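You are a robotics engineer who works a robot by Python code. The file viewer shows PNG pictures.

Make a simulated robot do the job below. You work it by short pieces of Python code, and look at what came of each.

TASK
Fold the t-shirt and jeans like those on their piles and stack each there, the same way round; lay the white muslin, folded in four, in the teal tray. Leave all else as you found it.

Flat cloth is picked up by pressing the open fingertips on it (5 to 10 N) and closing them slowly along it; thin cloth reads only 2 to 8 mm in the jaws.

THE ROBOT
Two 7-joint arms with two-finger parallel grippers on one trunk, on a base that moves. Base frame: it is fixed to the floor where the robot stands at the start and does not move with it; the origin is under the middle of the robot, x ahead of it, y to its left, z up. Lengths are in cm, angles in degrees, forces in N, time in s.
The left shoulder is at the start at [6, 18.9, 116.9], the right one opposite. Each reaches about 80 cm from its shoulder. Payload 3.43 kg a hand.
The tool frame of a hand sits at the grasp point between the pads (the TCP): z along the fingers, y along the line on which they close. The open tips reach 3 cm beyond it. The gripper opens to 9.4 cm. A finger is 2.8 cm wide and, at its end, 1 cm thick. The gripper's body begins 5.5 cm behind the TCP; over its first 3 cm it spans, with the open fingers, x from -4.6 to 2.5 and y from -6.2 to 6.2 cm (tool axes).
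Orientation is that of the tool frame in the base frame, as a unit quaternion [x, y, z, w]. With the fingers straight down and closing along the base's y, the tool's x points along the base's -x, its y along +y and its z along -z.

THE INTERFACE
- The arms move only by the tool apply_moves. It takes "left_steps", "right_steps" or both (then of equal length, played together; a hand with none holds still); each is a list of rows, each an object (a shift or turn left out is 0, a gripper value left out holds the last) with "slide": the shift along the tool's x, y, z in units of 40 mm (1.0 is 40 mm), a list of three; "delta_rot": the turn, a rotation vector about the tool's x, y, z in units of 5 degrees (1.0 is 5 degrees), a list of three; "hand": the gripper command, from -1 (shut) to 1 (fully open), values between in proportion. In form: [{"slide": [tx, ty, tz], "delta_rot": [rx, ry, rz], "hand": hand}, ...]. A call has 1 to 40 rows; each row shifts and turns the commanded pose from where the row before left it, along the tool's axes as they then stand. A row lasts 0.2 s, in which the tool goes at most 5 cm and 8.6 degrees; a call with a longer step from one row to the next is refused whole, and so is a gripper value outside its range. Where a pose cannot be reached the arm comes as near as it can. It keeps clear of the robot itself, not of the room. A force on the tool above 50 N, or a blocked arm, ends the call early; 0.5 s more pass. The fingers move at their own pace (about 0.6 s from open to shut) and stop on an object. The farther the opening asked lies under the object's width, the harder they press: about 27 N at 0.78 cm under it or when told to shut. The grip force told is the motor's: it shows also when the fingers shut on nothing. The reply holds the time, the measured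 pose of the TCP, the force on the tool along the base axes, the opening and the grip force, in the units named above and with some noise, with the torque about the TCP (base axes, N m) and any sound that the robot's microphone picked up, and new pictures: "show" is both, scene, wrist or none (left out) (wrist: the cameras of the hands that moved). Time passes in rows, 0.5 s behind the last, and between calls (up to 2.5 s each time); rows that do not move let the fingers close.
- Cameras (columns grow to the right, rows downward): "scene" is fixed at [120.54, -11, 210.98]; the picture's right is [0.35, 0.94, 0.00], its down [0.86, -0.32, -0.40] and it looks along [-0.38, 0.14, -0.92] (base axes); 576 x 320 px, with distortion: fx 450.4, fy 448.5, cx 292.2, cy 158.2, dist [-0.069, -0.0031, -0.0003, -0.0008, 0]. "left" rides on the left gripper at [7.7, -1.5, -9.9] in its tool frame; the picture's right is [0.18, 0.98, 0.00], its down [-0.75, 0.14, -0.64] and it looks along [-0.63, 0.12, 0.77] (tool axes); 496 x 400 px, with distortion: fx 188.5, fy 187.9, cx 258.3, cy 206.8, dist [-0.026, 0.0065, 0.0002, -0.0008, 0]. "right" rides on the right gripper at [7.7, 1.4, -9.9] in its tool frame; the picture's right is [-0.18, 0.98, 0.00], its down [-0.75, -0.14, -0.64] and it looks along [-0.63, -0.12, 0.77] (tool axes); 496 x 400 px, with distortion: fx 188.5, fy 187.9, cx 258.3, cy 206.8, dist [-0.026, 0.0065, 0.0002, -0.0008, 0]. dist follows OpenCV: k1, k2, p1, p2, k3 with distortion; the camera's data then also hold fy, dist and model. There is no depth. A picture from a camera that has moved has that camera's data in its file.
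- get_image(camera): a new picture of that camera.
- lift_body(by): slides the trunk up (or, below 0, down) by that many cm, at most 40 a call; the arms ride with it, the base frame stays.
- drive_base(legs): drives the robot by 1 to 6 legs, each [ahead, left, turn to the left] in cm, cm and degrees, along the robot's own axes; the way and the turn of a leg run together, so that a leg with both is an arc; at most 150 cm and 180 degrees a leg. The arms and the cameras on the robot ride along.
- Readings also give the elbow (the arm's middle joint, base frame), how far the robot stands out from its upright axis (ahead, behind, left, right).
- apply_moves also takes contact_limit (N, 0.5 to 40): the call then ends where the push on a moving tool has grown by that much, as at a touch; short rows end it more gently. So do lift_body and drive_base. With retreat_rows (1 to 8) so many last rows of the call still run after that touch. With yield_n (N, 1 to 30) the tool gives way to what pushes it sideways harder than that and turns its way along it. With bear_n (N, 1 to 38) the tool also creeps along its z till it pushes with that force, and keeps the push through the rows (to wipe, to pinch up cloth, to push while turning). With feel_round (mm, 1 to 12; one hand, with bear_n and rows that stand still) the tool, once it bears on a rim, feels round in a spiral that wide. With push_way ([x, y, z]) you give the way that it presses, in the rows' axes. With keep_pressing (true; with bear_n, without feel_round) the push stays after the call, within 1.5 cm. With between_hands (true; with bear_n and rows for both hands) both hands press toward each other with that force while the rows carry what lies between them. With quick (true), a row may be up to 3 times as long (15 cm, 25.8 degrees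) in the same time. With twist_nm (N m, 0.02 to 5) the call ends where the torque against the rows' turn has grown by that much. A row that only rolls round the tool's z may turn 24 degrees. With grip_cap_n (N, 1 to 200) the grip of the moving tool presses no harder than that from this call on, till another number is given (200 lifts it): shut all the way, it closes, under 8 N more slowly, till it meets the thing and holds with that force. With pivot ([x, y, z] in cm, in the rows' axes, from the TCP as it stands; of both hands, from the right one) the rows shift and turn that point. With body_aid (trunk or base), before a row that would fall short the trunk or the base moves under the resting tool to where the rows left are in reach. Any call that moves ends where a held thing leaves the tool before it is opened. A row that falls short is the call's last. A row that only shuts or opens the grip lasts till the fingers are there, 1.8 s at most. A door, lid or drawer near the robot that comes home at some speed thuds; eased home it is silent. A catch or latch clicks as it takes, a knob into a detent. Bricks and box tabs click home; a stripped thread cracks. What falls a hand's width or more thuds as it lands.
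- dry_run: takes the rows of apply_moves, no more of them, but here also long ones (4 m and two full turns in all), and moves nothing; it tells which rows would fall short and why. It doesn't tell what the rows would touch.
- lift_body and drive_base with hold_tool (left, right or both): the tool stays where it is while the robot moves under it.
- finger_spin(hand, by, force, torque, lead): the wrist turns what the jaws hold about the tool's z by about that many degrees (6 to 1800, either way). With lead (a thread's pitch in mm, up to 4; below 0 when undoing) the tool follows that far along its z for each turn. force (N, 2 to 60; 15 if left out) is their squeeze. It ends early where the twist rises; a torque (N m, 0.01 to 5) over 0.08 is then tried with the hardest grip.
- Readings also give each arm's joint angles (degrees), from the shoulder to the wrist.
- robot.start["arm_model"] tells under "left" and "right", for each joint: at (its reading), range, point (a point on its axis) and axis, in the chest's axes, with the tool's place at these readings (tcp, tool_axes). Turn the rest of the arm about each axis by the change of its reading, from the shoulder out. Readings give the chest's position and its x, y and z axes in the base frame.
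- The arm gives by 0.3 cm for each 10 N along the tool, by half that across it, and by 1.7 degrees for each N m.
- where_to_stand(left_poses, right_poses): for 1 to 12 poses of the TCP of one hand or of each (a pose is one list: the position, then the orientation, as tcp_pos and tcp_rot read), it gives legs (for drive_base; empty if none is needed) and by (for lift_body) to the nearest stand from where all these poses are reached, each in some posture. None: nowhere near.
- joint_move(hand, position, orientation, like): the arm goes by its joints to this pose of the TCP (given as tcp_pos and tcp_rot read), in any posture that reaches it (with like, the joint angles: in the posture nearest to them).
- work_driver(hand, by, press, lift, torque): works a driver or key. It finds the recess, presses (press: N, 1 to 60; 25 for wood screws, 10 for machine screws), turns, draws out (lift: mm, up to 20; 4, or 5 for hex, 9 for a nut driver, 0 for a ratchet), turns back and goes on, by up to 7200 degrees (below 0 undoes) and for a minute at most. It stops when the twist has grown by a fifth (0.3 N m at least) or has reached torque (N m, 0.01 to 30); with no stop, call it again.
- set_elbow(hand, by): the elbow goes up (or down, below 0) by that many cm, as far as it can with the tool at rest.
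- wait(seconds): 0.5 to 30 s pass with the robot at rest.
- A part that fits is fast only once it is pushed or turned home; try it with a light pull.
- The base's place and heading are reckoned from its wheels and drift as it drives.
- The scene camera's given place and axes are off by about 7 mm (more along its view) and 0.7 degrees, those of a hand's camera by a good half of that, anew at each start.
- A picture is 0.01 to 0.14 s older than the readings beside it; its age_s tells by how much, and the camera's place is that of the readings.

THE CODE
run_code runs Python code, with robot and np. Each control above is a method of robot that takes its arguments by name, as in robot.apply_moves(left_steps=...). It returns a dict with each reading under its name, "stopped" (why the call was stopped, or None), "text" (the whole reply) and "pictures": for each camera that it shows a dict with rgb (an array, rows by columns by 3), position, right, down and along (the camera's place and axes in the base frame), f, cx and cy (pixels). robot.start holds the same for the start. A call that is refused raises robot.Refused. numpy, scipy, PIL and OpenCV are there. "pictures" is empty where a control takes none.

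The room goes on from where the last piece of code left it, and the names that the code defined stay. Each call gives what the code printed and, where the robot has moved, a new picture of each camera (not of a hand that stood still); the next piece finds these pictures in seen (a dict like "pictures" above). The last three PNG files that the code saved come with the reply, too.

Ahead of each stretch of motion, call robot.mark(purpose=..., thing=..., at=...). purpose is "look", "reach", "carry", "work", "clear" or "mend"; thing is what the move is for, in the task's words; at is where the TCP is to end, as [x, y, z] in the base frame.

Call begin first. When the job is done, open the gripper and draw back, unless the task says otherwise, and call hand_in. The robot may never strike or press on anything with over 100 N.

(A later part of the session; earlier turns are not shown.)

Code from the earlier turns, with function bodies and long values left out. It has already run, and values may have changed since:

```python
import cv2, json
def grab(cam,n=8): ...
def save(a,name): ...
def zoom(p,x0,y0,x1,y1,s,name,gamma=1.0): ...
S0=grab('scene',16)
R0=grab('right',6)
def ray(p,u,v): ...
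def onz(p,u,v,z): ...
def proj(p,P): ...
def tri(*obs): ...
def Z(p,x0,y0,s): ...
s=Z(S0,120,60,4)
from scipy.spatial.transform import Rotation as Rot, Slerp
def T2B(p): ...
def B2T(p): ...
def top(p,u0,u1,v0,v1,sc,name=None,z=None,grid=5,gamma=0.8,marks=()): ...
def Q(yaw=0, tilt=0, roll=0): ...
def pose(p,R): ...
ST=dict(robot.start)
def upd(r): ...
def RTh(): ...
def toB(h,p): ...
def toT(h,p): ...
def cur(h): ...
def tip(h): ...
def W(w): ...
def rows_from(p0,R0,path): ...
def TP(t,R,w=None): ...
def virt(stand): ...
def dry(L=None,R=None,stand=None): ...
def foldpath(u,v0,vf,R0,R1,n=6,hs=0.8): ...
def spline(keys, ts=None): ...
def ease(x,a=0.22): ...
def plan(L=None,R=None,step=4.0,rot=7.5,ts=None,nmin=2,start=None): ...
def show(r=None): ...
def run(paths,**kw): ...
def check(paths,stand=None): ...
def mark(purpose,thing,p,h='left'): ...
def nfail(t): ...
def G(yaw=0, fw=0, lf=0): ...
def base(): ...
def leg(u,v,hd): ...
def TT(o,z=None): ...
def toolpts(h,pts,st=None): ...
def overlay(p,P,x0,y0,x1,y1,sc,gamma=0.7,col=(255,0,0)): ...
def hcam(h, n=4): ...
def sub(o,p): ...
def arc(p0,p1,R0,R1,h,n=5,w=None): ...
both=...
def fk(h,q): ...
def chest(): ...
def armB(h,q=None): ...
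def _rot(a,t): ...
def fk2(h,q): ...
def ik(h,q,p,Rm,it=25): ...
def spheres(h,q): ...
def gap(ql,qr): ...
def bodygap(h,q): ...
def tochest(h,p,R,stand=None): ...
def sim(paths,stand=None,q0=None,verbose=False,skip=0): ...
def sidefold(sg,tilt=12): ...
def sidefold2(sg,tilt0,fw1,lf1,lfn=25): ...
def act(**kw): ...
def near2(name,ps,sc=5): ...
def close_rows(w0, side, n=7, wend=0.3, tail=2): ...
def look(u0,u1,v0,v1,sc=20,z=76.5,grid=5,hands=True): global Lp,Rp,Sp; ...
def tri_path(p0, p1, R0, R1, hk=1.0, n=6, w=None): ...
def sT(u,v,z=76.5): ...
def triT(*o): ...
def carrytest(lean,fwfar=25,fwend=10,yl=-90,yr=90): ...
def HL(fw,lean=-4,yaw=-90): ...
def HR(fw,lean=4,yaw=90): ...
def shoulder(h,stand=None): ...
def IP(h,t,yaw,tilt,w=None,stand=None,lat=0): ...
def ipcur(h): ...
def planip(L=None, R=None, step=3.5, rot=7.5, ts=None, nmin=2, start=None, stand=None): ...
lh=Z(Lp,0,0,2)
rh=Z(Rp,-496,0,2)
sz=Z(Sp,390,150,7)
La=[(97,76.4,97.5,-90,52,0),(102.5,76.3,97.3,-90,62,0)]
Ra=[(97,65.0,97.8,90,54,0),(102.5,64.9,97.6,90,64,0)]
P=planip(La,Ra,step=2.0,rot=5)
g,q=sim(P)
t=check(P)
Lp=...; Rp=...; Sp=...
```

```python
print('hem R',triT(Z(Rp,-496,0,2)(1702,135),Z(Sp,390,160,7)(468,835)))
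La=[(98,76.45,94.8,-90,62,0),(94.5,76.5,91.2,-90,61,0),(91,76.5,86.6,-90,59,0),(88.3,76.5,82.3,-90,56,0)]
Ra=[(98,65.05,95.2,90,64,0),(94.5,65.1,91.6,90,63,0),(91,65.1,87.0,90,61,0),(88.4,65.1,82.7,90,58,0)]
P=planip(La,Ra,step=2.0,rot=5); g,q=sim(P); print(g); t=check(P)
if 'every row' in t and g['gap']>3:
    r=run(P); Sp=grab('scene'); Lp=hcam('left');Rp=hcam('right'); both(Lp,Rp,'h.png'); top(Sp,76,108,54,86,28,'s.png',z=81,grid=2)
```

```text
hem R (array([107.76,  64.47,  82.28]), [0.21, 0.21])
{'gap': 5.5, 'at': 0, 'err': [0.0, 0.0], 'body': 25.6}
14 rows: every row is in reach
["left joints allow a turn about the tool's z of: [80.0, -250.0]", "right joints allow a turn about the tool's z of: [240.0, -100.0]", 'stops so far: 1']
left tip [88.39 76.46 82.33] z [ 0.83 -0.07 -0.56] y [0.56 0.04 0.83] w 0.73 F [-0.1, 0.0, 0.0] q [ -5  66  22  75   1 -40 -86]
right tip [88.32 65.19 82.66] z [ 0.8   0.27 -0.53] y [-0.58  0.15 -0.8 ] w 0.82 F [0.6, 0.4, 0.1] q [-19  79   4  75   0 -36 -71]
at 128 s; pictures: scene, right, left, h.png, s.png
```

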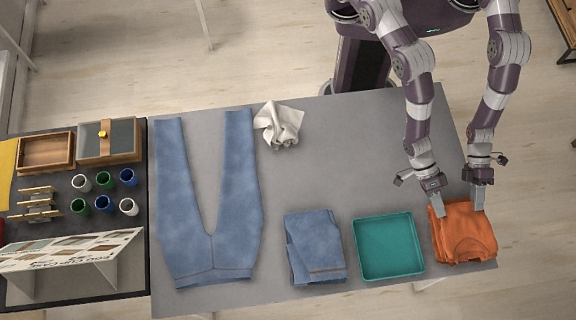

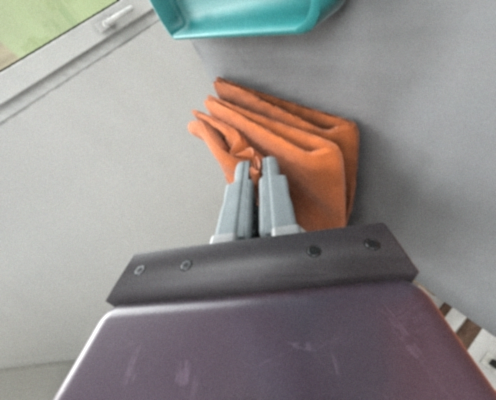

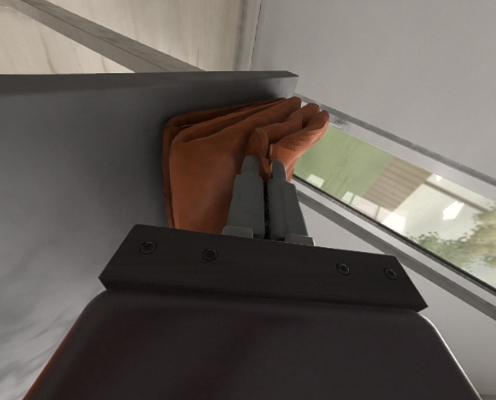

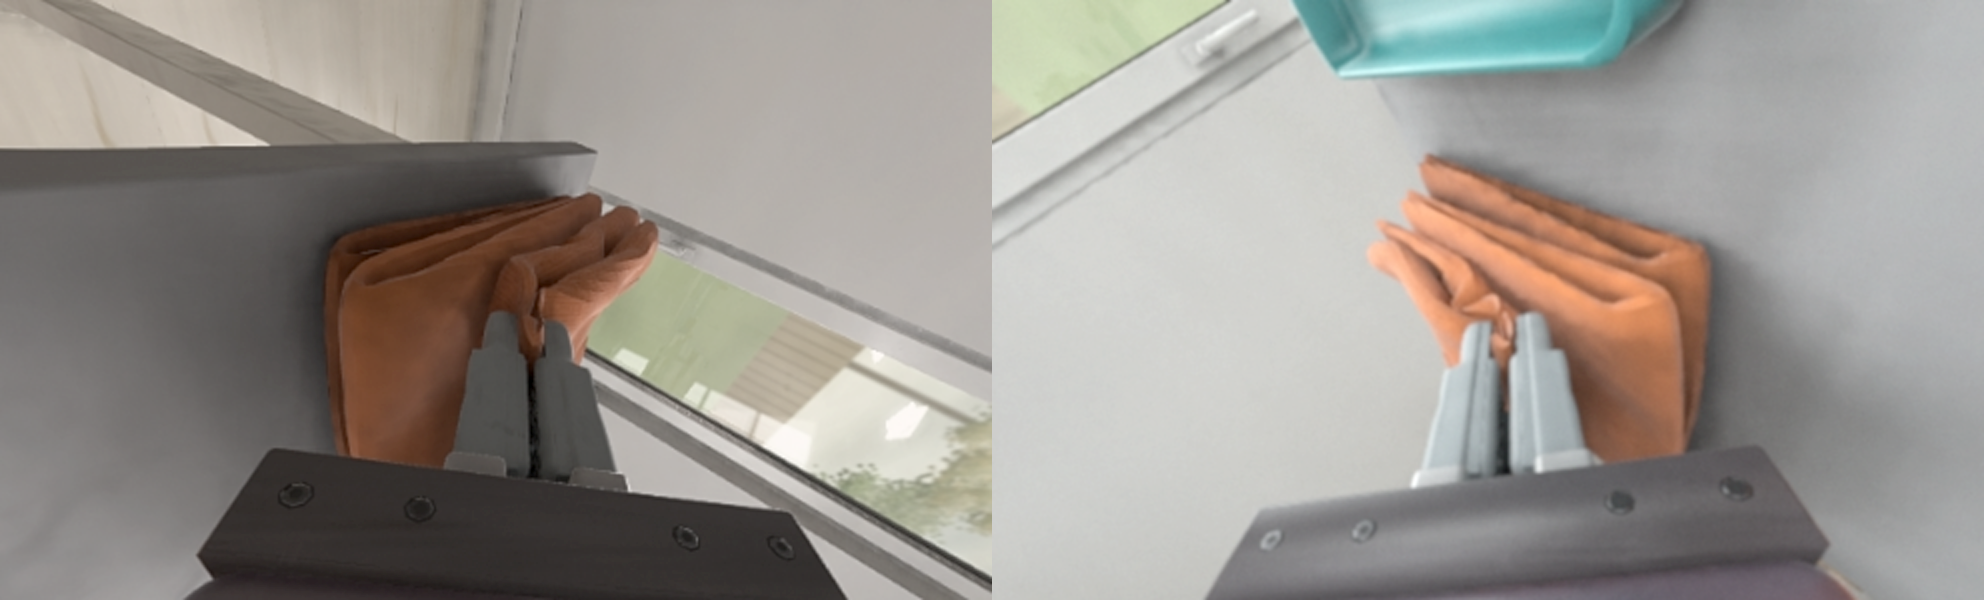

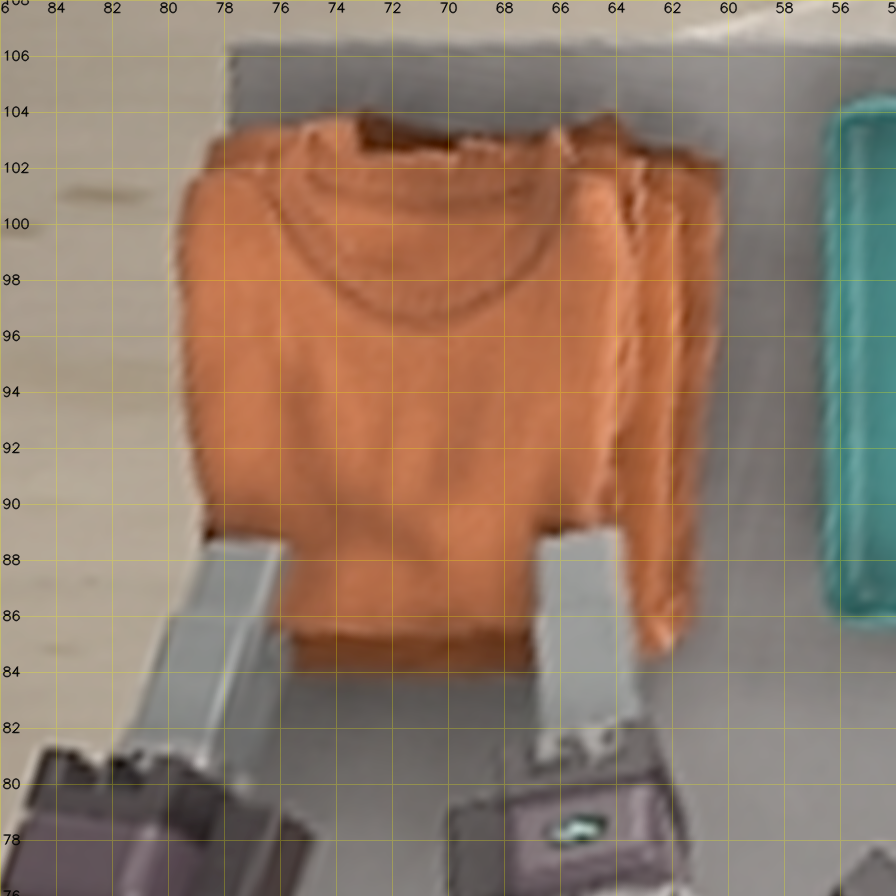

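```python
show(); print(base(),ST['time'])
print(ipcur('left').round(1),ipcur('right').round(1))
Sp=grab('scene'); top(Sp,76,108,54,86,28,'s.png',z=82.5,grid=2)
```

```text
left tip [88.39 76.46 82.33] z [ 0.83 -0.07 -0.56] y [0.56 0.04 0.83] w 0.73 F [-0.1, 0.0, 0.0] q [ -5  66  22  75   1 -40 -86]
right tip [88.32 65.19 82.66] z [ 0.8   0.27 -0.53] y [-0.58  0.15 -0.8 ] w 0.82 F [0.6, 0.4, 0.1] q [-19  79   4  75   0 -36 -71]
(np.float64(21.33454369222346), np.float64(62.82220987885486), np.float64(-0.20000000000000107)) 127.5
[ 88.4  76.5  82.3 -89.8  56.1   0.3] [88.3 65.2 82.7 89.9 58.1 -0. ]
at 128 s; pictures: s.png
```

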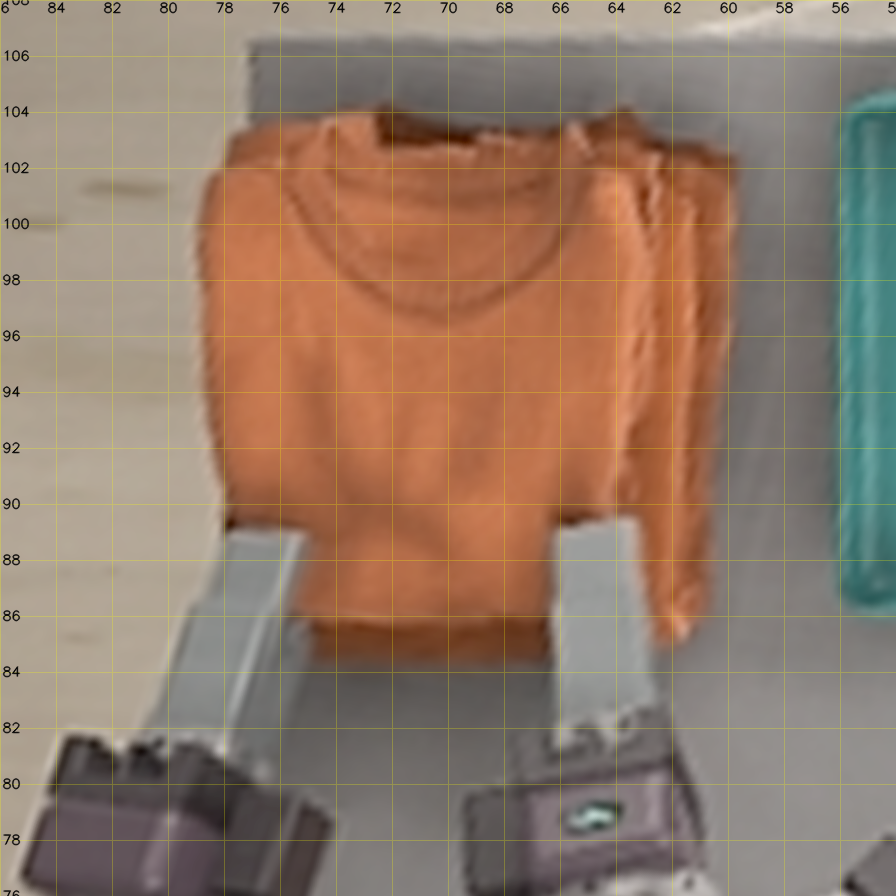

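```python
La=[(87.4,76.45,81.6,-90,56,0)]; Ra=[(87.4,65.1,82.0,90,58,0)]
P=planip(La,Ra,step=0.8); r=run(P)
La=[(87.9,76.45,82.4,-90,56,0,2.8),(84,76.45,82.4,-90,56,0,3.0),(80.5,76.45,82.8,-90,54,0,3.2),(72,72,88,-80,35,0,3.6)]
Ra=[(87.9,65.1,82.8,90,58,0,2.8),(84,65.1,82.8,90,58,0,3.0),(80.5,64.5,83.2,90,56,0,3.2),(70,54,88.5,75,35,0,3.6)]
P=planip(La,Ra,step=3.2,rot=7,ts=[0,4,9,13,25]); g,q=sim(P); print(g); t=check(P)
if 'every row' in t and g['gap']>3:
    mark('clear','t-shirt',P['left'][-1][0]); r=run(P)
    Sp=grab('scene'); Lp=hcam('left');Rp=hcam('right'); both(Lp,Rp,'h.png'); top(Sp,76,108,54,86,28,'s.png',z=81.5,grid=0)
```

```text
["left joints allow a turn about the tool's z of: [80.0, -250.0]", "right joints allow a turn about the tool's z of: [240.0, -100.0]", 'stops so far: 1']
left tip [87.31 76.4  81.61] z [ 0.83 -0.07 -0.56] y [0.56 0.04 0.82] w 0.73 F [0.0, -0.2, 0.5] q [ -5  66  24  76   0 -42 -85]
right tip [87.48 65.03 82.06] z [ 0.8   0.27 -0.53] y [-0.58  0.15 -0.8 ] w 0.82 F [1.9, 0.6, 1.3] q [-19  79   5  76   0 -38 -71]
{'gap': 5.8, 'at': 2, 'err': [0.0, 0.0], 'body': 17.0}
15 rows: every row is in reach
["left joints allow a turn about the tool's z of: [100.0, -240.0]", "right joints allow a turn about the tool's z of: [230.0, -110.0]", 'stops so far: 1']
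left tip [72.02 72.07 88.06] z [ 0.56 -0.12 -0.82] y [0.82 0.21 0.53] w 3.46 F [0.0, 0.2, 0.0] q [-12  36  28 108   1 -28 -68]
right tip [70.06 53.92 88.58] z [ 0.55  0.13 -0.82] y [-0.82  0.29 -0.5 ] w 3.46 F [0.4, 0.0, 0.1] q [-13  42  15 119  -1 -31 -62]
at 132 s; pictures: scene, right, left, h.png, s.png
```

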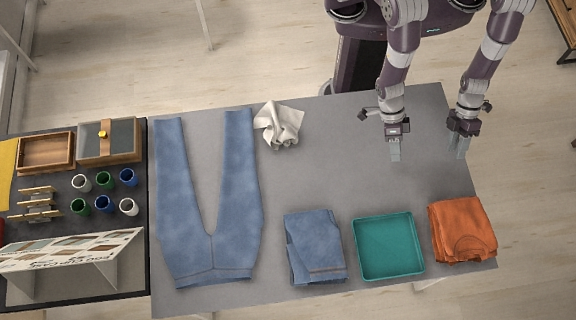

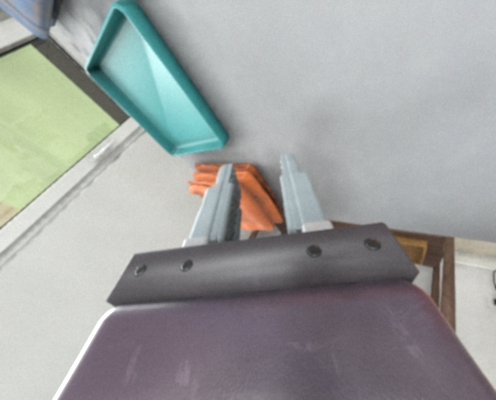

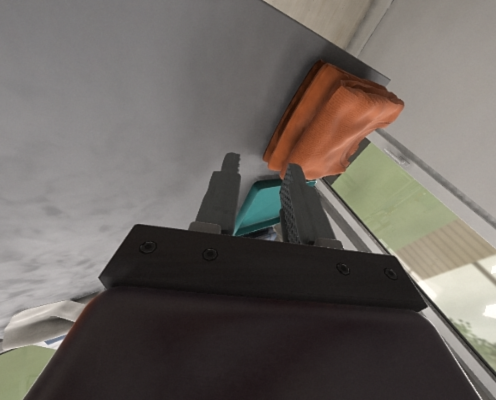

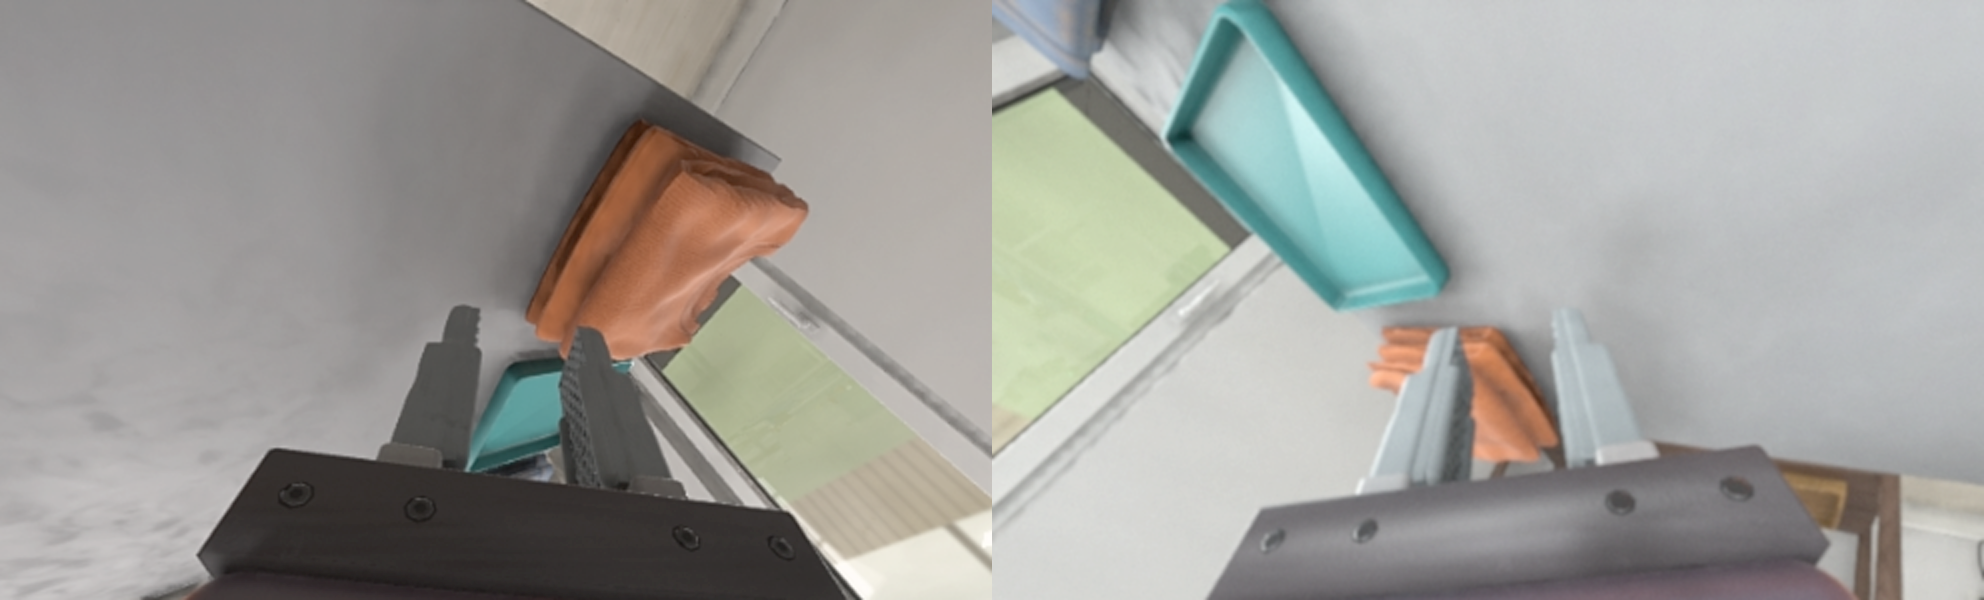

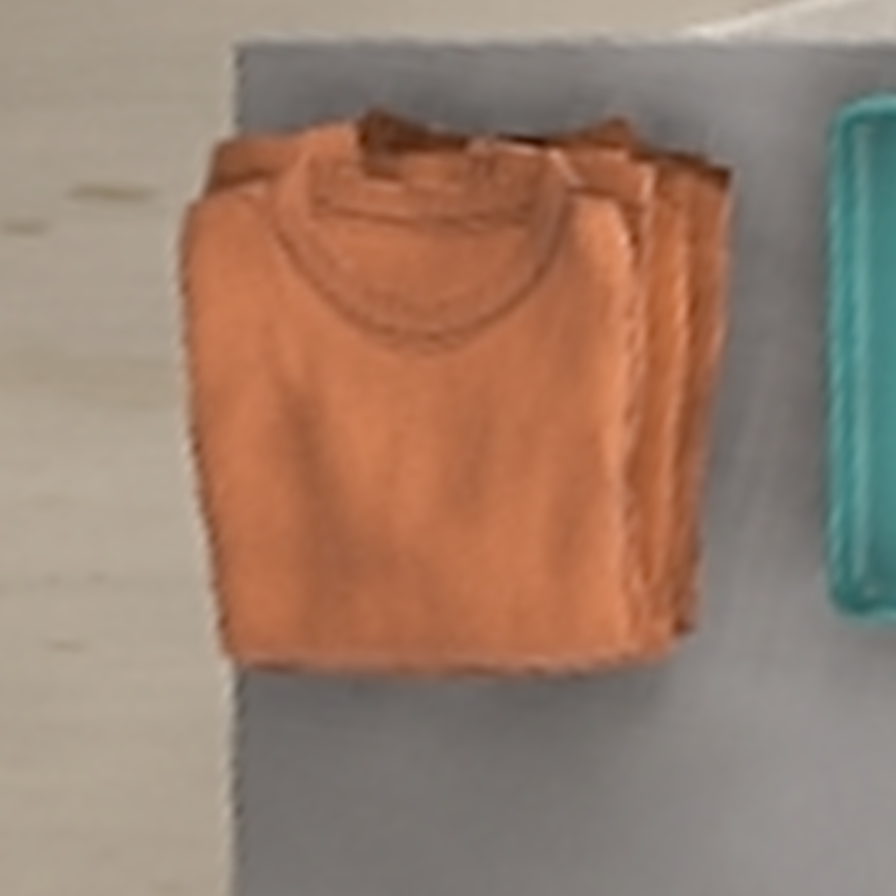

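```python
lh=Z(Lp,0,0,2)
print('shirt L shoulder',triT(lh(808,205),sT(108-205/28,86-187/28,81.5)),'L fold',triT(lh(688,163),sT(108-660/28,86-228/28,81.5)))
c4=Z(S0,0,60,4); r=Z(R0,0,120,3)
print('box top near-left',triT(c4(541,226),r(240,247)),'bottom',B2T(onz(*c4(568,405),76)).round(1))
print('box top far-left',triT(c4(545,372),r(357,413)))
for nm,X,Y in(('white cup',510,585),('blue cup',508,462)): print(nm,[B2T(onz(*c4(X,Y),z)).round(1) for z in(82,85,88)])
print('cup bottoms',B2T(onz(*c4(557,605),76)).round(1),B2T(onz(*c4(553,485),76)).round(1))
print('card bottom',B2T(onz(*c4(572,668),76.3)).round(1),'card top',[B2T(onz(*c4(450,800),z)).round(1) for z in(90,95,100,105)])
top(S0,36,102,-32,20,18,'a.png',z=77,grid=2); zoom(Lp,250,40,420,200,6,'b.png',0.7)
```

```text
shirt L shoulder (array([100.77,  79.35,  81.9 ]), [0.22, 0.22]) L fold (array([84.44, 78.32, 81.26]), [0.33, 0.33])
box top near-left (array([ 43.4 , -24.59,  83.92]), [0.49, 0.49]) bottom [ 55.5 -25.3  76. ]
box top far-left (array([ 56.14, -24.71,  83.64]), [0.07, 0.07])
white cup [array([ 72.8, -28. ,  82. ]), array([ 73.9, -27. ,  85. ]), array([ 75., -26.,  88.])]
blue cup [array([ 62.6, -28.2,  82. ]), array([ 64. , -27.2,  85. ]), array([ 65.3, -26.2,  88. ])]
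cup bottoms [ 72.7 -26.3  76. ] [ 62.5 -26.6  76. ]
card bottom [ 78.1 -25.1  76.3] card top [array([ 90.6, -29.4,  90. ]), array([ 91.8, -27.6,  95. ]), array([ 93. , -25.7, 100. ]), array([ 94.2, -23.8, 105. ])]
at 132 s; pictures: a.png, b.png
```

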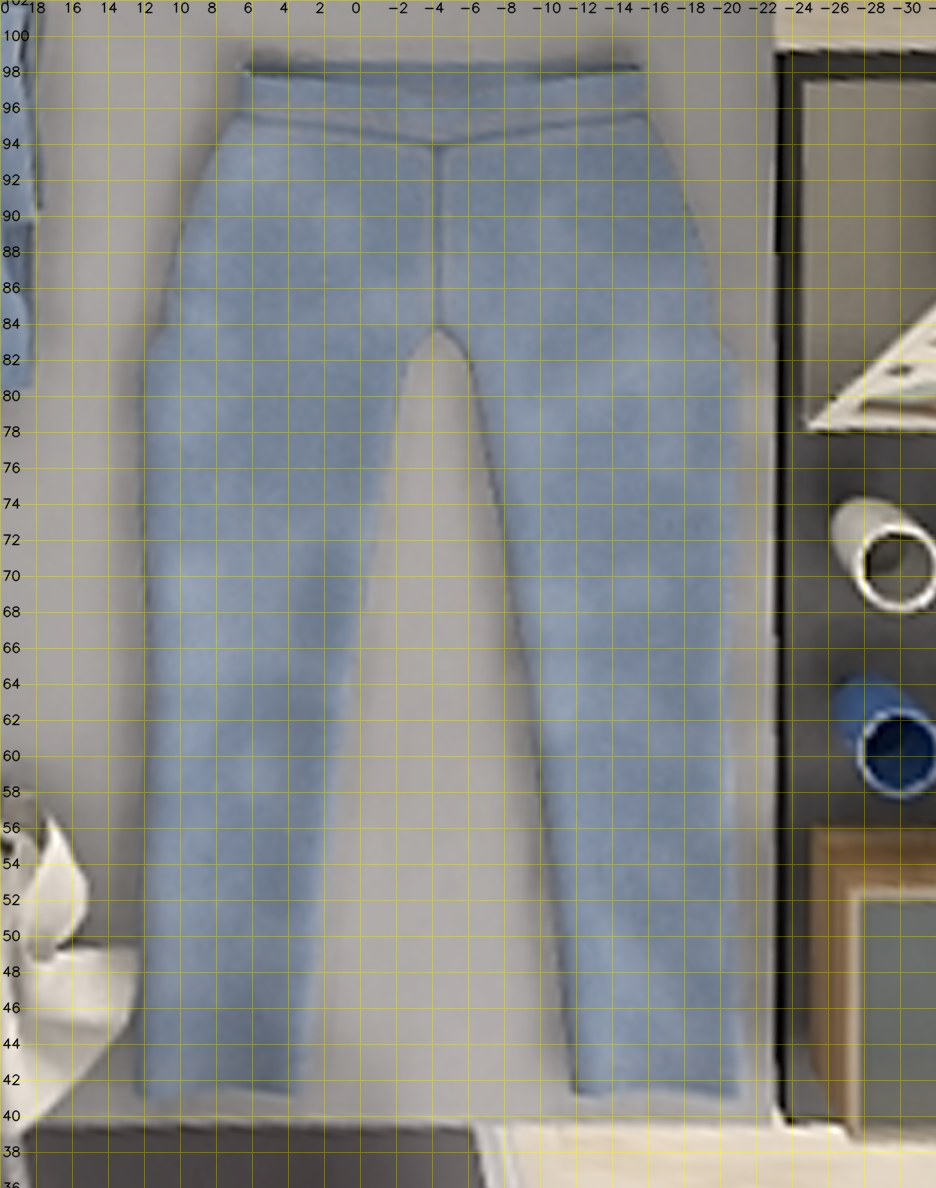

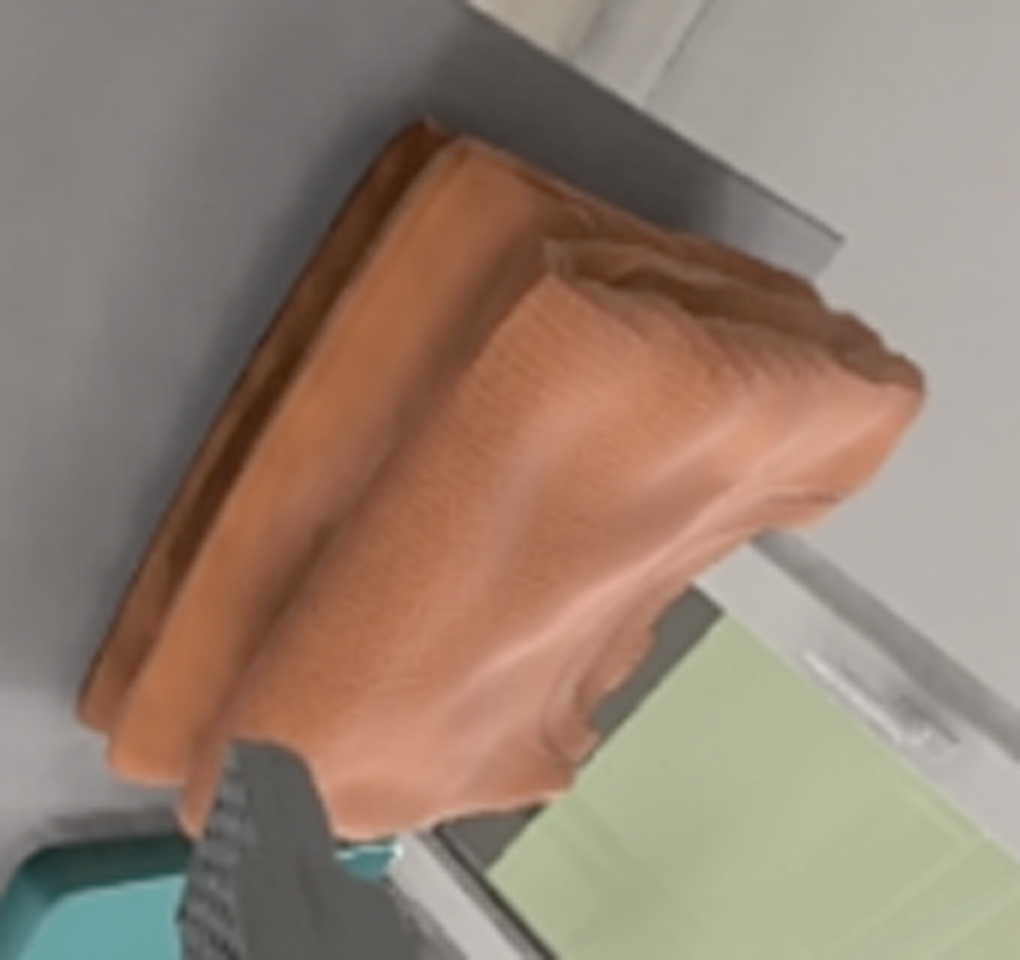

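```python
def basecloud(stand):
    th=np.linspace(0,np.pi/2,6); c=[(sx*(15+8.3*np.cos(t)),sy*(12+8.3*np.sin(t)),0) for sx in(1,-1) for sy in(1,-1) for t in th]+[(x,sy*20.3,0) for x in np.linspace(-15,15,7) for sy in(1,-1)]+[(sx*23.3,y,0) for y in np.linspace(-12,12,7) for sx in(1,-1)]+[(23.5,sy*19,0) for sy in(1,-1)]
    return Rot.from_euler('z',stand[2],degrees=True).apply(c)+[stand[0],stand[1],0]
def floorgap(stand):
    C=basecloud(stand); g=[]
    for v0,v1 in((-30,-15.5),(72,78)):
        g.append(np.hypot(np.maximum(48-C[:,0],0),np.maximum(np.maximum(v0-C[:,1],C[:,1]-v1),0)).min())
    col=Rot.from_euler('z',stand[2],degrees=True).apply([(-9,14,0),(-9,-14,0)])+[stand[0],stand[1],0]
    return round(float(min(g)),1),round(float(39.2-col[:,0].max()),1)
JC=-4.45
def jfold(uf,ve,tf,rn=10,rf=20):
    m=ve+3.2; L=JC-m
    F=[TP([uf,ve+1.5,80],Q(-8,tf)),TP([uf,ve+1.5,76.8],Q(-8,tf))]+[TP([uf,m+2*L*k,77.5+L*(1-abs(2*k-1))],G(-8,tf-8*k,-5-rf*k)) for k in(.25,.5,.75,1)]
    N=[TP([43,-19.4,80],Q(0,10)),TP([43,-19.4,76.5],Q(0,10))]+[TP([43,v,z],G(0,10*(1-k),-rn*k)) for k,v,z in((.25,-11,84),(.5,JC,88),(.75,2,85),(1,8.8,78))]
    return {'left':F,'right':N}
qj={'left':[-25,80,0,50,0,30,20],'right':[-10,40,30,110,0,-10,10]}
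for uf,ve,tf in((81,-20.9,25),(87,-19.4,35)):
  for stand in [(20,-4,0,0),(22,0,0,0),(20,2,-10,0),(20,6,-20,0),(22,8,-20,0),(22,10,-30,0),(24,13,-30,0),(24,14,-40,0),(20,6,-30,0)]:
    print(uf,stand,floorgap(stand),sim(jfold(uf,ve,tf),stand,q0=qj)[0])
```

```text
81 (20, -4, 0, 0) (4.5, 28.2) {'gap': -2.2, 'at': 5, 'err': [0.0, 0.7], 'body': -2.3}
81 (22, 0, 0, 0) (2.5, 26.2) {'gap': -1.6, 'at': 5, 'err': [0.4, 0.0], 'body': -3.7}
81 (20, 2, -10, 0) (7.3, 25.6) {'gap': -0.3, 'at': 5, 'err': [0.0, 0.0], 'body': -1.6}
81 (20, 6, -20, 0) (10.5, 22.9) {'gap': 1.0, 'at': 5, 'err': [0.0, 0.0], 'body': -0.9}
81 (22, 8, -20, 0) (9.2, 20.9) {'gap': 1.3, 'at': 5, 'err': [0.0, 0.0], 'body': -1.2}
81 (22, 10, -30, 0) (12.0, 18.0) {'gap': 0.5, 'at': 5, 'err': [0.1, 0.0], 'body': -1.5}
81 (24, 13, -30, 0) (11.8, 16.0) {'gap': 2.0, 'at': 5, 'err': [0.0, 0.0], 'body': -1.8}
81 (24, 14, -40, 0) (14.1, 13.1) {'gap': 1.9, 'at': 5, 'err': [0.0, 0.0], 'body': -3.0}
81 (20, 6, -30, 0) (11.7, 20.0) {'gap': -0.8, 'at': 5, 'err': [0.0, 0.0], 'body': -2.1}
87 (20, -4, 0, 0) (4.5, 28.2) {'gap': -5.1, 'at': 5, 'err': [6.2, 0.7], 'body': -2.3}
87 (22, 0, 0, 0) (2.5, 26.2) {'gap': -2.9, 'at': 5, 'err': [6.8, 0.0], 'body': -3.7}
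87 (20, 2, -10, 0) (7.3, 25.6) {'gap': -2.1, 'at': 5, 'err': [7.6, 0.0], 'body': -1.6}
87 (20, 6, -20, 0) (10.5, 22.9) {'gap': 0.0, 'at': 5, 'err': [0.5, 0.0], 'body': -0.9}
87 (22, 8, -20, 0) (9.2, 20.9) {'gap': 0.8, 'at': 5, 'err': [0.4, 0.0], 'body': -1.2}
87 (22, 10, -30, 0) (12.0, 18.0) {'gap': 1.1, 'at': 5, 'err': [0.0, 0.0], 'body': -1.5}
87 (24, 13, -30, 0) (11.8, 16.0) {'gap': 2.3, 'at': 5, 'err': [0.0, 0.0], 'body': -1.8}
87 (24, 14, -40, 0) (14.1, 13.1) {'gap': 1.7, 'at': 5, 'err': [0.0, 0.0], 'body': -3.0}
87 (20, 6, -30, 0) (11.7, 20.0) {'gap': -0.5, 'at': 5, 'err': [0.0, 0.0], 'body': -2.1}
at 132 s; pictures: none, as the robot has not moved
```

```python
def jf2(tf=18):
    F1=[TP([86,-15,85],Q(-10,tf)),TP([86,-17.9,76.8],Q(-10,tf)),TP([86,-15.8,76.8],Q(-10,tf)),TP([86,-11,84],Q(-10,tf+4)),TP([86,-7,87],G(-10,tf+10,-12))]
    N1=[TP([43,-17,84],Q(0,10)),TP([43,-19.3,76.5],Q(0,10)),TP([43,-17.2,76.5],Q(0,10)),TP([43,-14,82],Q(0,8)),TP([43,-11,86],Q(0,5))]
    F2=[F1[-1],TP([86,-4,87.5],G(-10,tf+10,-16)),TP([86,1,84],G(-10,tf+8,-22)),TP([86,6.7,78.5],G(-10,tf+5,-28))]
    N2=[N1[-1],TP([43,-3,87],G(0,4,-5)),TP([43,3,84],G(0,2,-12)),TP([43,8.2,78.3],G(0,0,-20))]
    return {'left':F1,'right':N1},{'left':F2,'right':N2}
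for A,B in [((25,7,-33,0),(16,20,-30,0)),((23,6,-30,0),(16,18,-30,0)),((23,6,-30,0),(15,21,-30,0)),((23,5,-25,0),(16,20,-25,0))]:
    p1,p2=jf2(); a,q=sim(p1,A,q0=qj); b,q=sim(p2,B,q0=q); print(A,floorgap(A),a,B,b,q['left'].round(),q['right'].round())
```

```text
(25, 7, -33, 0) (8.4, 14.1) {'gap': 14.9, 'at': 4, 'err': [0.0, 0.0], 'body': 1.1} (16, 20, -30, 0) {'gap': 3.8, 'at': 3, 'err': [0.0, 0.0], 'body': 6.9} [ 11.  93. -24.  79.  92.  18. -78.] [-55.  72. -12. 118. -59.  21.  84.]
(23, 6, -30, 0) (9.3, 17.0) {'gap': 14.2, 'at': 3, 'err': [0.0, 0.0], 'body': 1.8} (16, 18, -30, 0) {'gap': 3.5, 'at': 3, 'err': [0.0, 0.0], 'body': 5.7} [ 13.  64.  48.  26.  62.  22. -48.] [-58.  73. -14. 116. -53.  22.  80.]
(23, 6, -30, 0) (9.3, 17.0) {'gap': 14.2, 'at': 3, 'err': [0.0, 0.0], 'body': 1.8} (15, 21, -30, 0) {'gap': 4.4, 'at': 3, 'err': [0.0, 0.0], 'body': 8.1} [ 10.  78.  13.  53.  77.  18. -61.] [-53.  72. -12. 117. 121. -22. -99.]
(23, 5, -25, 0) (8.0, 18.4) {'gap': 12.9, 'at': 3, 'err': [0.0, 0.0], 'body': 0.5} (16, 20, -25, 0) {'gap': 3.6, 'at': 3, 'err': [0.0, 0.0], 'body': 7.0} [  5.  76.  18.  47.  71.  19. -55.] [-52.  72. -13. 121. 116. -20. -89.]
at 132 s; pictures: none, as the robot has not moved
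```

```python
A=(23,7,-30,0)
def ride(stand,wp):
    # the pose to take now so that the hand arrives at wp when the base arrives at stand
    return virt(stand)(*wp)
hl=ride(A,TP([84,-11,87],Q(-14,20),4.6)); hr=ride(A,TP([45,-14,85],Q(0,10),4.6))
def asip(h,wp):
    p,R,w=wp; t=p+R.apply([0,0,3.]); d=t-shoulder(h); a=np.arctan2(d[1],d[0]); z=R.apply([0,0,1])
    lat=np.degrees(np.arcsin(z@[-np.sin(a),np.cos(a),0])); tilt=np.degrees(np.arctan2(z@[np.cos(a),np.sin(a),0],-z[2]))
    x=(IP(h,t,0,tilt,lat=lat)[1].inv()*R).as_rotvec(); return tuple(np.r_[t,-np.degrees(x[2]),tilt,lat])+(w,)
print(np.round(asip('left',hl),1),np.round(asip('right',hr),1))
kl=asip('left',hl); kr=asip('right',hr)
kl=kl[:5]+(0,kl[6]); kr=kr[:5]+(0,kr[6])
P=planip([kl],[kr],step=4,rot=8); g,q=sim(P); print(g,q); t=check(P)
for k in np.linspace(0,1,6):
    b=np.array(base())*(1-k)+np.array(A[:3])*k; print(b.round(1),floorgap(b),end=' | ')
```

```text
[83.2 77.5 87.  16.9 18.9  6.8  4.6] [50.9 55.5 85.  29.9 10.   0.8  4.6]
{'gap': 10.5, 'at': 1, 'err': [0.0, 0.0], 'body': 4.9} {'left': array([-4.12469227, 58.40043569,  7.38999407, 78.15540901,  0.1429569 ,
       17.16775547, 21.04602555]), 'right': array([-2.54845215e+01,  3.83390474e+01,  1.96578441e+01,  1.34304449e+02,
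        1.19157808e-01, -2.22732144e+01, -4.69784796e+00])}
16 rows: every row is in reach
[21.3 62.8 -0.2] (3.3, 26.8) | [21.7 51.7 -6.2] (4.1, 25.0) | [ 22.   40.5 -12.1] (16.4, 23.1) | [ 22.3  29.3 -18.1] (21.5, 21.1) | [ 22.7  18.2 -24. ] (13.4, 19.0) | [ 23.   7. -30.] (9.7, 17.0) |
at 132 s; pictures: scene
```

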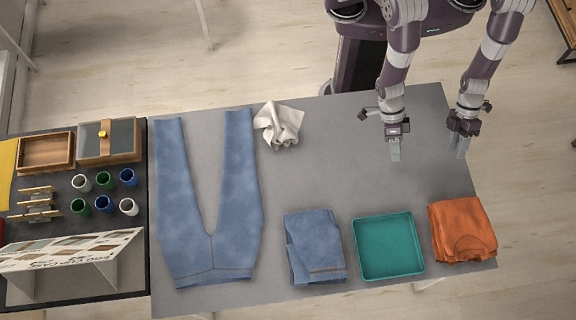

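```python
def leg2(b0,b1):
    t=np.radians(b1[2]-b0[2]); d=Rot.from_euler('z',-(np.radians(b0[2])+t/2)).apply([b1[0]-b0[0],b1[1]-b0[1],0])/np.sinc(t/2/np.pi)
    return [float(d[0]),float(d[1]),float(b1[2]-b0[2])]
def route(*stands):
    b=np.array(base()); legs=[]; worst=(99,99)
    for s_ in stands:
        lg=leg2(b,s_); legs.append(lg); p=b.copy()
        for i in range(40):
            p[:2]+=Rot.from_euler('z',p[2]+lg[2]/80,degrees=True).apply([lg[0]/40,lg[1]/40,0])[:2]; p[2]+=lg[2]/40
            g=floorgap(p); worst=(min(worst[0],g[0]),min(worst[1],g[1]))
        b=np.array(s_[:3],float)
    print('legs',np.round(legs,1).tolist(),'gap to feet, column to edge',worst); return legs
legs=route((20.5,44,0),(23,8,-30))
mark('reach','jeans',TP([86,-18,77],Q())[0]); r=run(P)
r=upd(robot.drive_base(legs=legs)); print(r['stopped'],base()); show()
look(36,102,-32,20,15,z=77)
save(np.hstack([top(Lp,70,102,-30,2,22,z=77,grid=2),top(Rp,34,66,-30,2,22,z=77.3,grid=2)]),'b.png')
```

```text
legs [[-0.8, -18.8, 0.2], [11.9, -34.5, -30.0]] gap to feet, column to edge (3.3, 17.0)
["left joints allow a turn about the tool's z of: [190.0, -150.0]", "right joints allow a turn about the tool's z of: [170.0, -160.0]", 'stops so far: 1']
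left tip [83.3  77.45 86.95] z [ 0.32 -0.03 -0.95] y [-0.27  0.96 -0.12] w 4.65 F [-0.2, 0.1, 0.5] q [-4 57 11 76  0 17 21]
right tip [50.92 55.6  84.94] z [ 0.16  0.07 -0.98] y [-0.5   0.87 -0.02] w 4.65 F [0.2, -0.1, -0.1] q [-26  37  22 134   0 -22  -5]
None (np.float64(23.273822896916688), np.float64(7.892361925613219), np.float64(-29.799999999999997))
left tip [84.35 -9.71 86.95] z [ 0.27 -0.18 -0.95] y [ 0.24  0.96 -0.12] w 4.65 F [-0.6, -0.3, 0.1] q [-4 57 11 76  0 17 21]
right tip [ 45.23 -13.27  84.95] z [ 0.17 -0.01 -0.98] y [-0.01  1.   -0.01] w 4.65 F [0.1, -0.4, -0.2] q [-26  37  22 134   0 -22  -5]
at 140 s; pictures: scene, right, left, s.png, h.png, b.png
```

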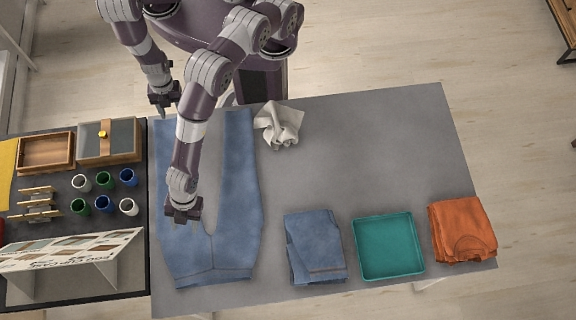

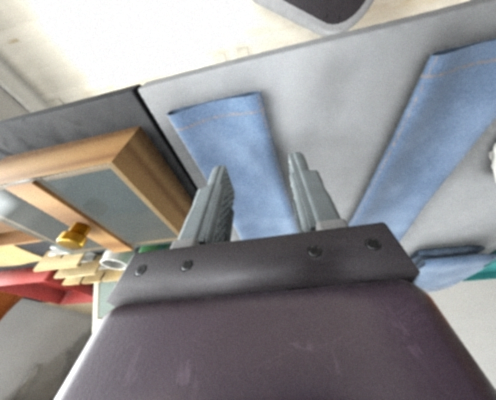

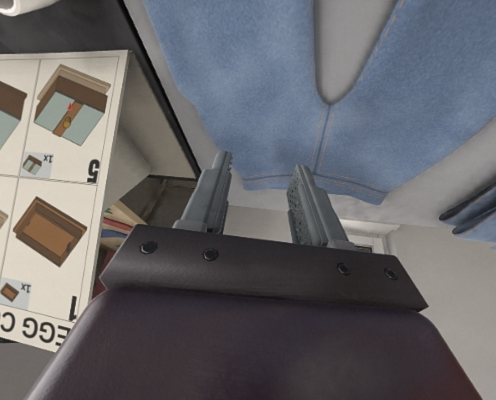

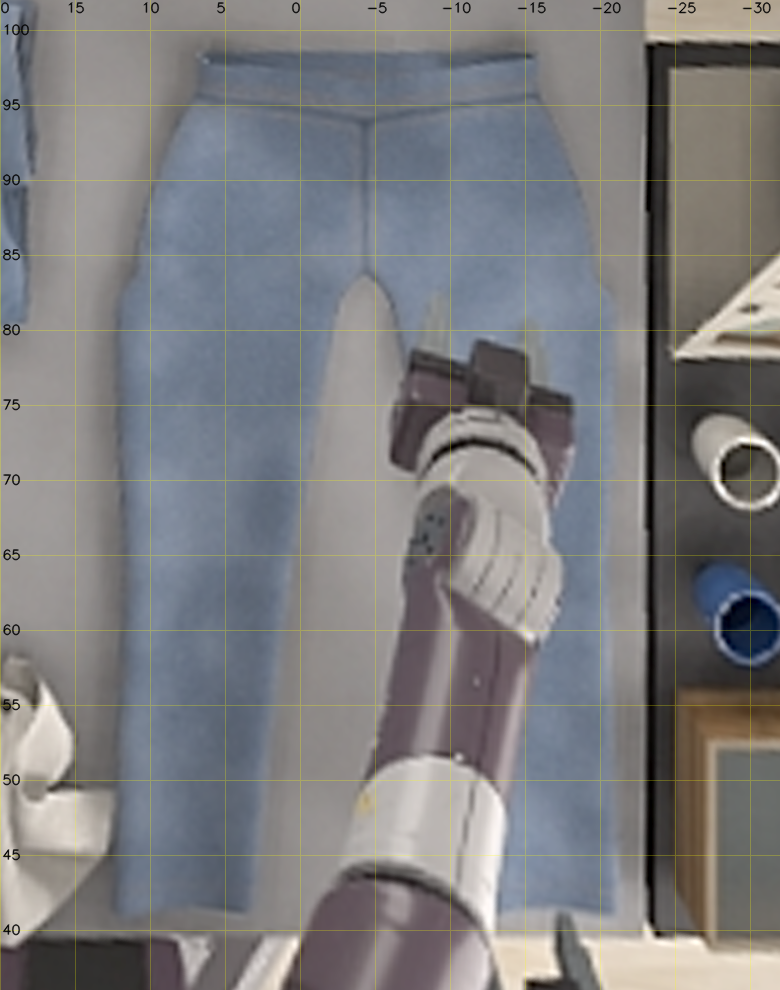

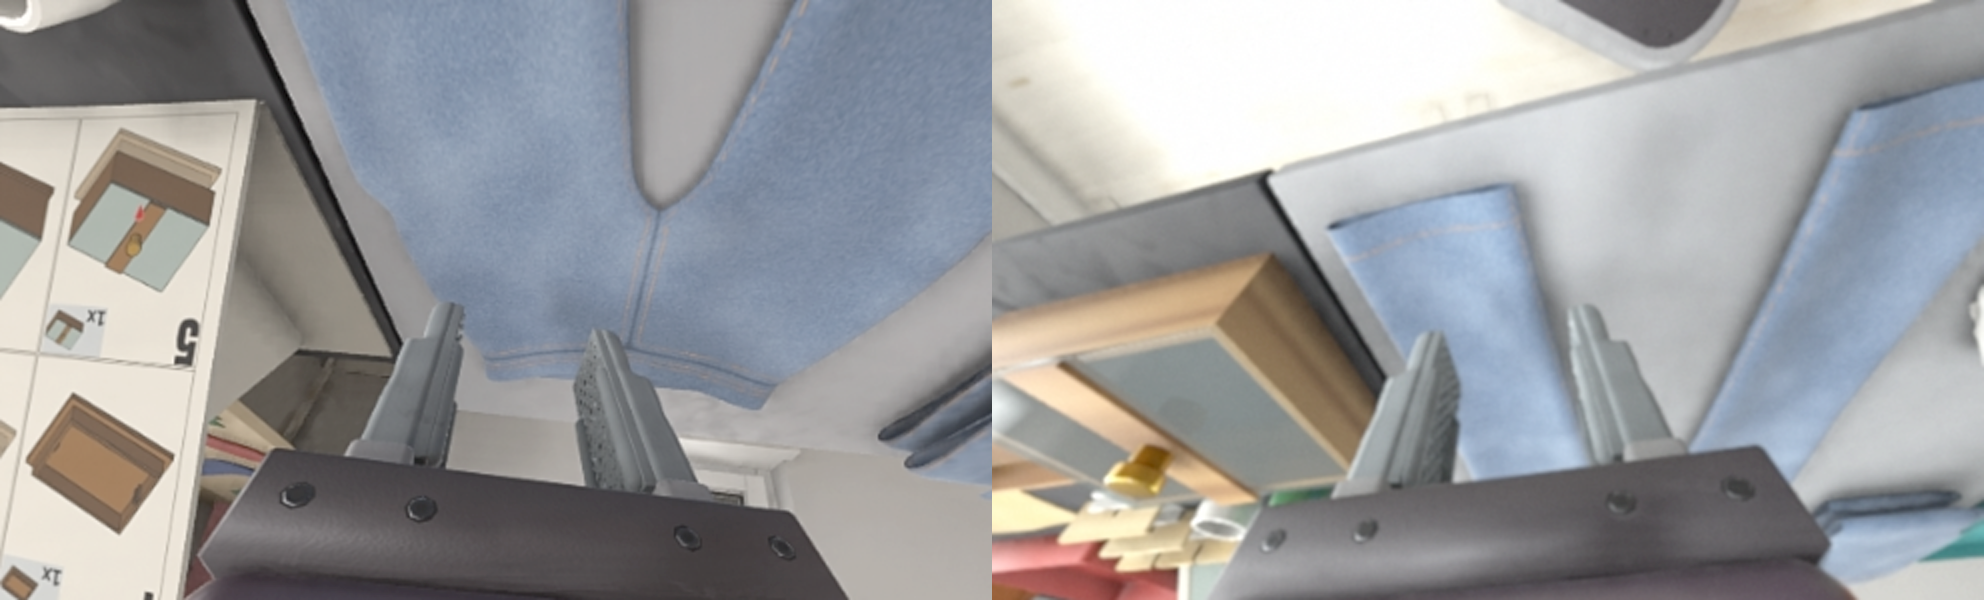

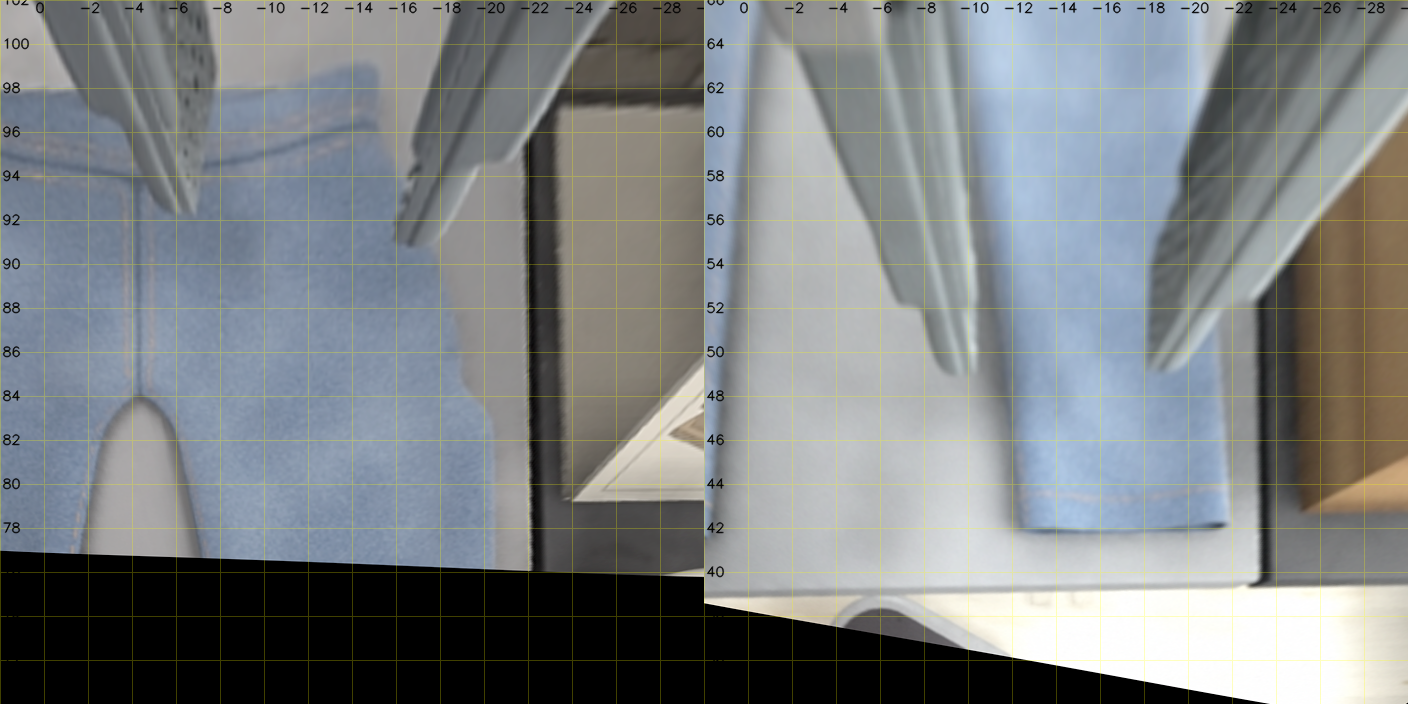

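```python
rh=Z(Rp,-496,0,2); print(triT(rh(1327,228),s(135,241)),triT(rh(1213,325),c4(541,226)))
RFj=Q(-10,18); RNj=Q(0,15)
La=[TP([86.5,-15,81.5],RFj,4.6),TP([87.3,-16.7,78.8],RFj,4.6)]; Ra=[TP([43.8,-18.3,81],RNj,4.6),TP([43.6,-19.6,79.0],RNj,4.6)]
P=plan(La,Ra,step=2.4,ts=[0,7,10]); g,q=sim(P); print(g); t=check(P)
if 'every row' in t and g['gap']>3 and g['body']>2.5:
    r=run(P); Lp=hcam('left');Rp=hcam('right'); both(Lp,Rp,'h.png'); Sp=grab('scene'); zoom(Sp,110,60,230,290,4,'s.png',0.8)
    save(np.hstack([top(Lp,78,98,-28,-8,35,z=77.2,grid=1),top(Rp,36,56,-28,-8,35,z=77.6,grid=1)]),'b.png')
```

```text
(array([ 41.84, -20.88,  78.29]), [0.31, 0.31]) (array([ 42.74, -25.19,  83.45]), [0.0, 0.0])
{'gap': 15.5, 'at': 0, 'err': [0.0, 0.0], 'body': 5.0}
7 rows: every row is in reach
["left joints allow a turn about the tool's z of: [210.0, -130.0]", "right joints allow a turn about the tool's z of: [180.0, -160.0]", 'stops so far: 1']
left tip [ 87.29 -16.71  78.77] z [ 0.31 -0.06 -0.95] y [ 0.18  0.98 -0.  ] w 4.65 F [-0.2, 0.5, 0.3] q [-12  90  -2  38 -15  39  41]
right tip [ 43.65 -19.55  78.99] z [ 0.26 -0.   -0.97] y [ 0.  1. -0.] w 4.65 F [0.2, -0.6, 0.0] q [ -6  48  29 126  -9 -38 -15]
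at 142 s; pictures: scene, right, left, h.png, s.png, b.png
```

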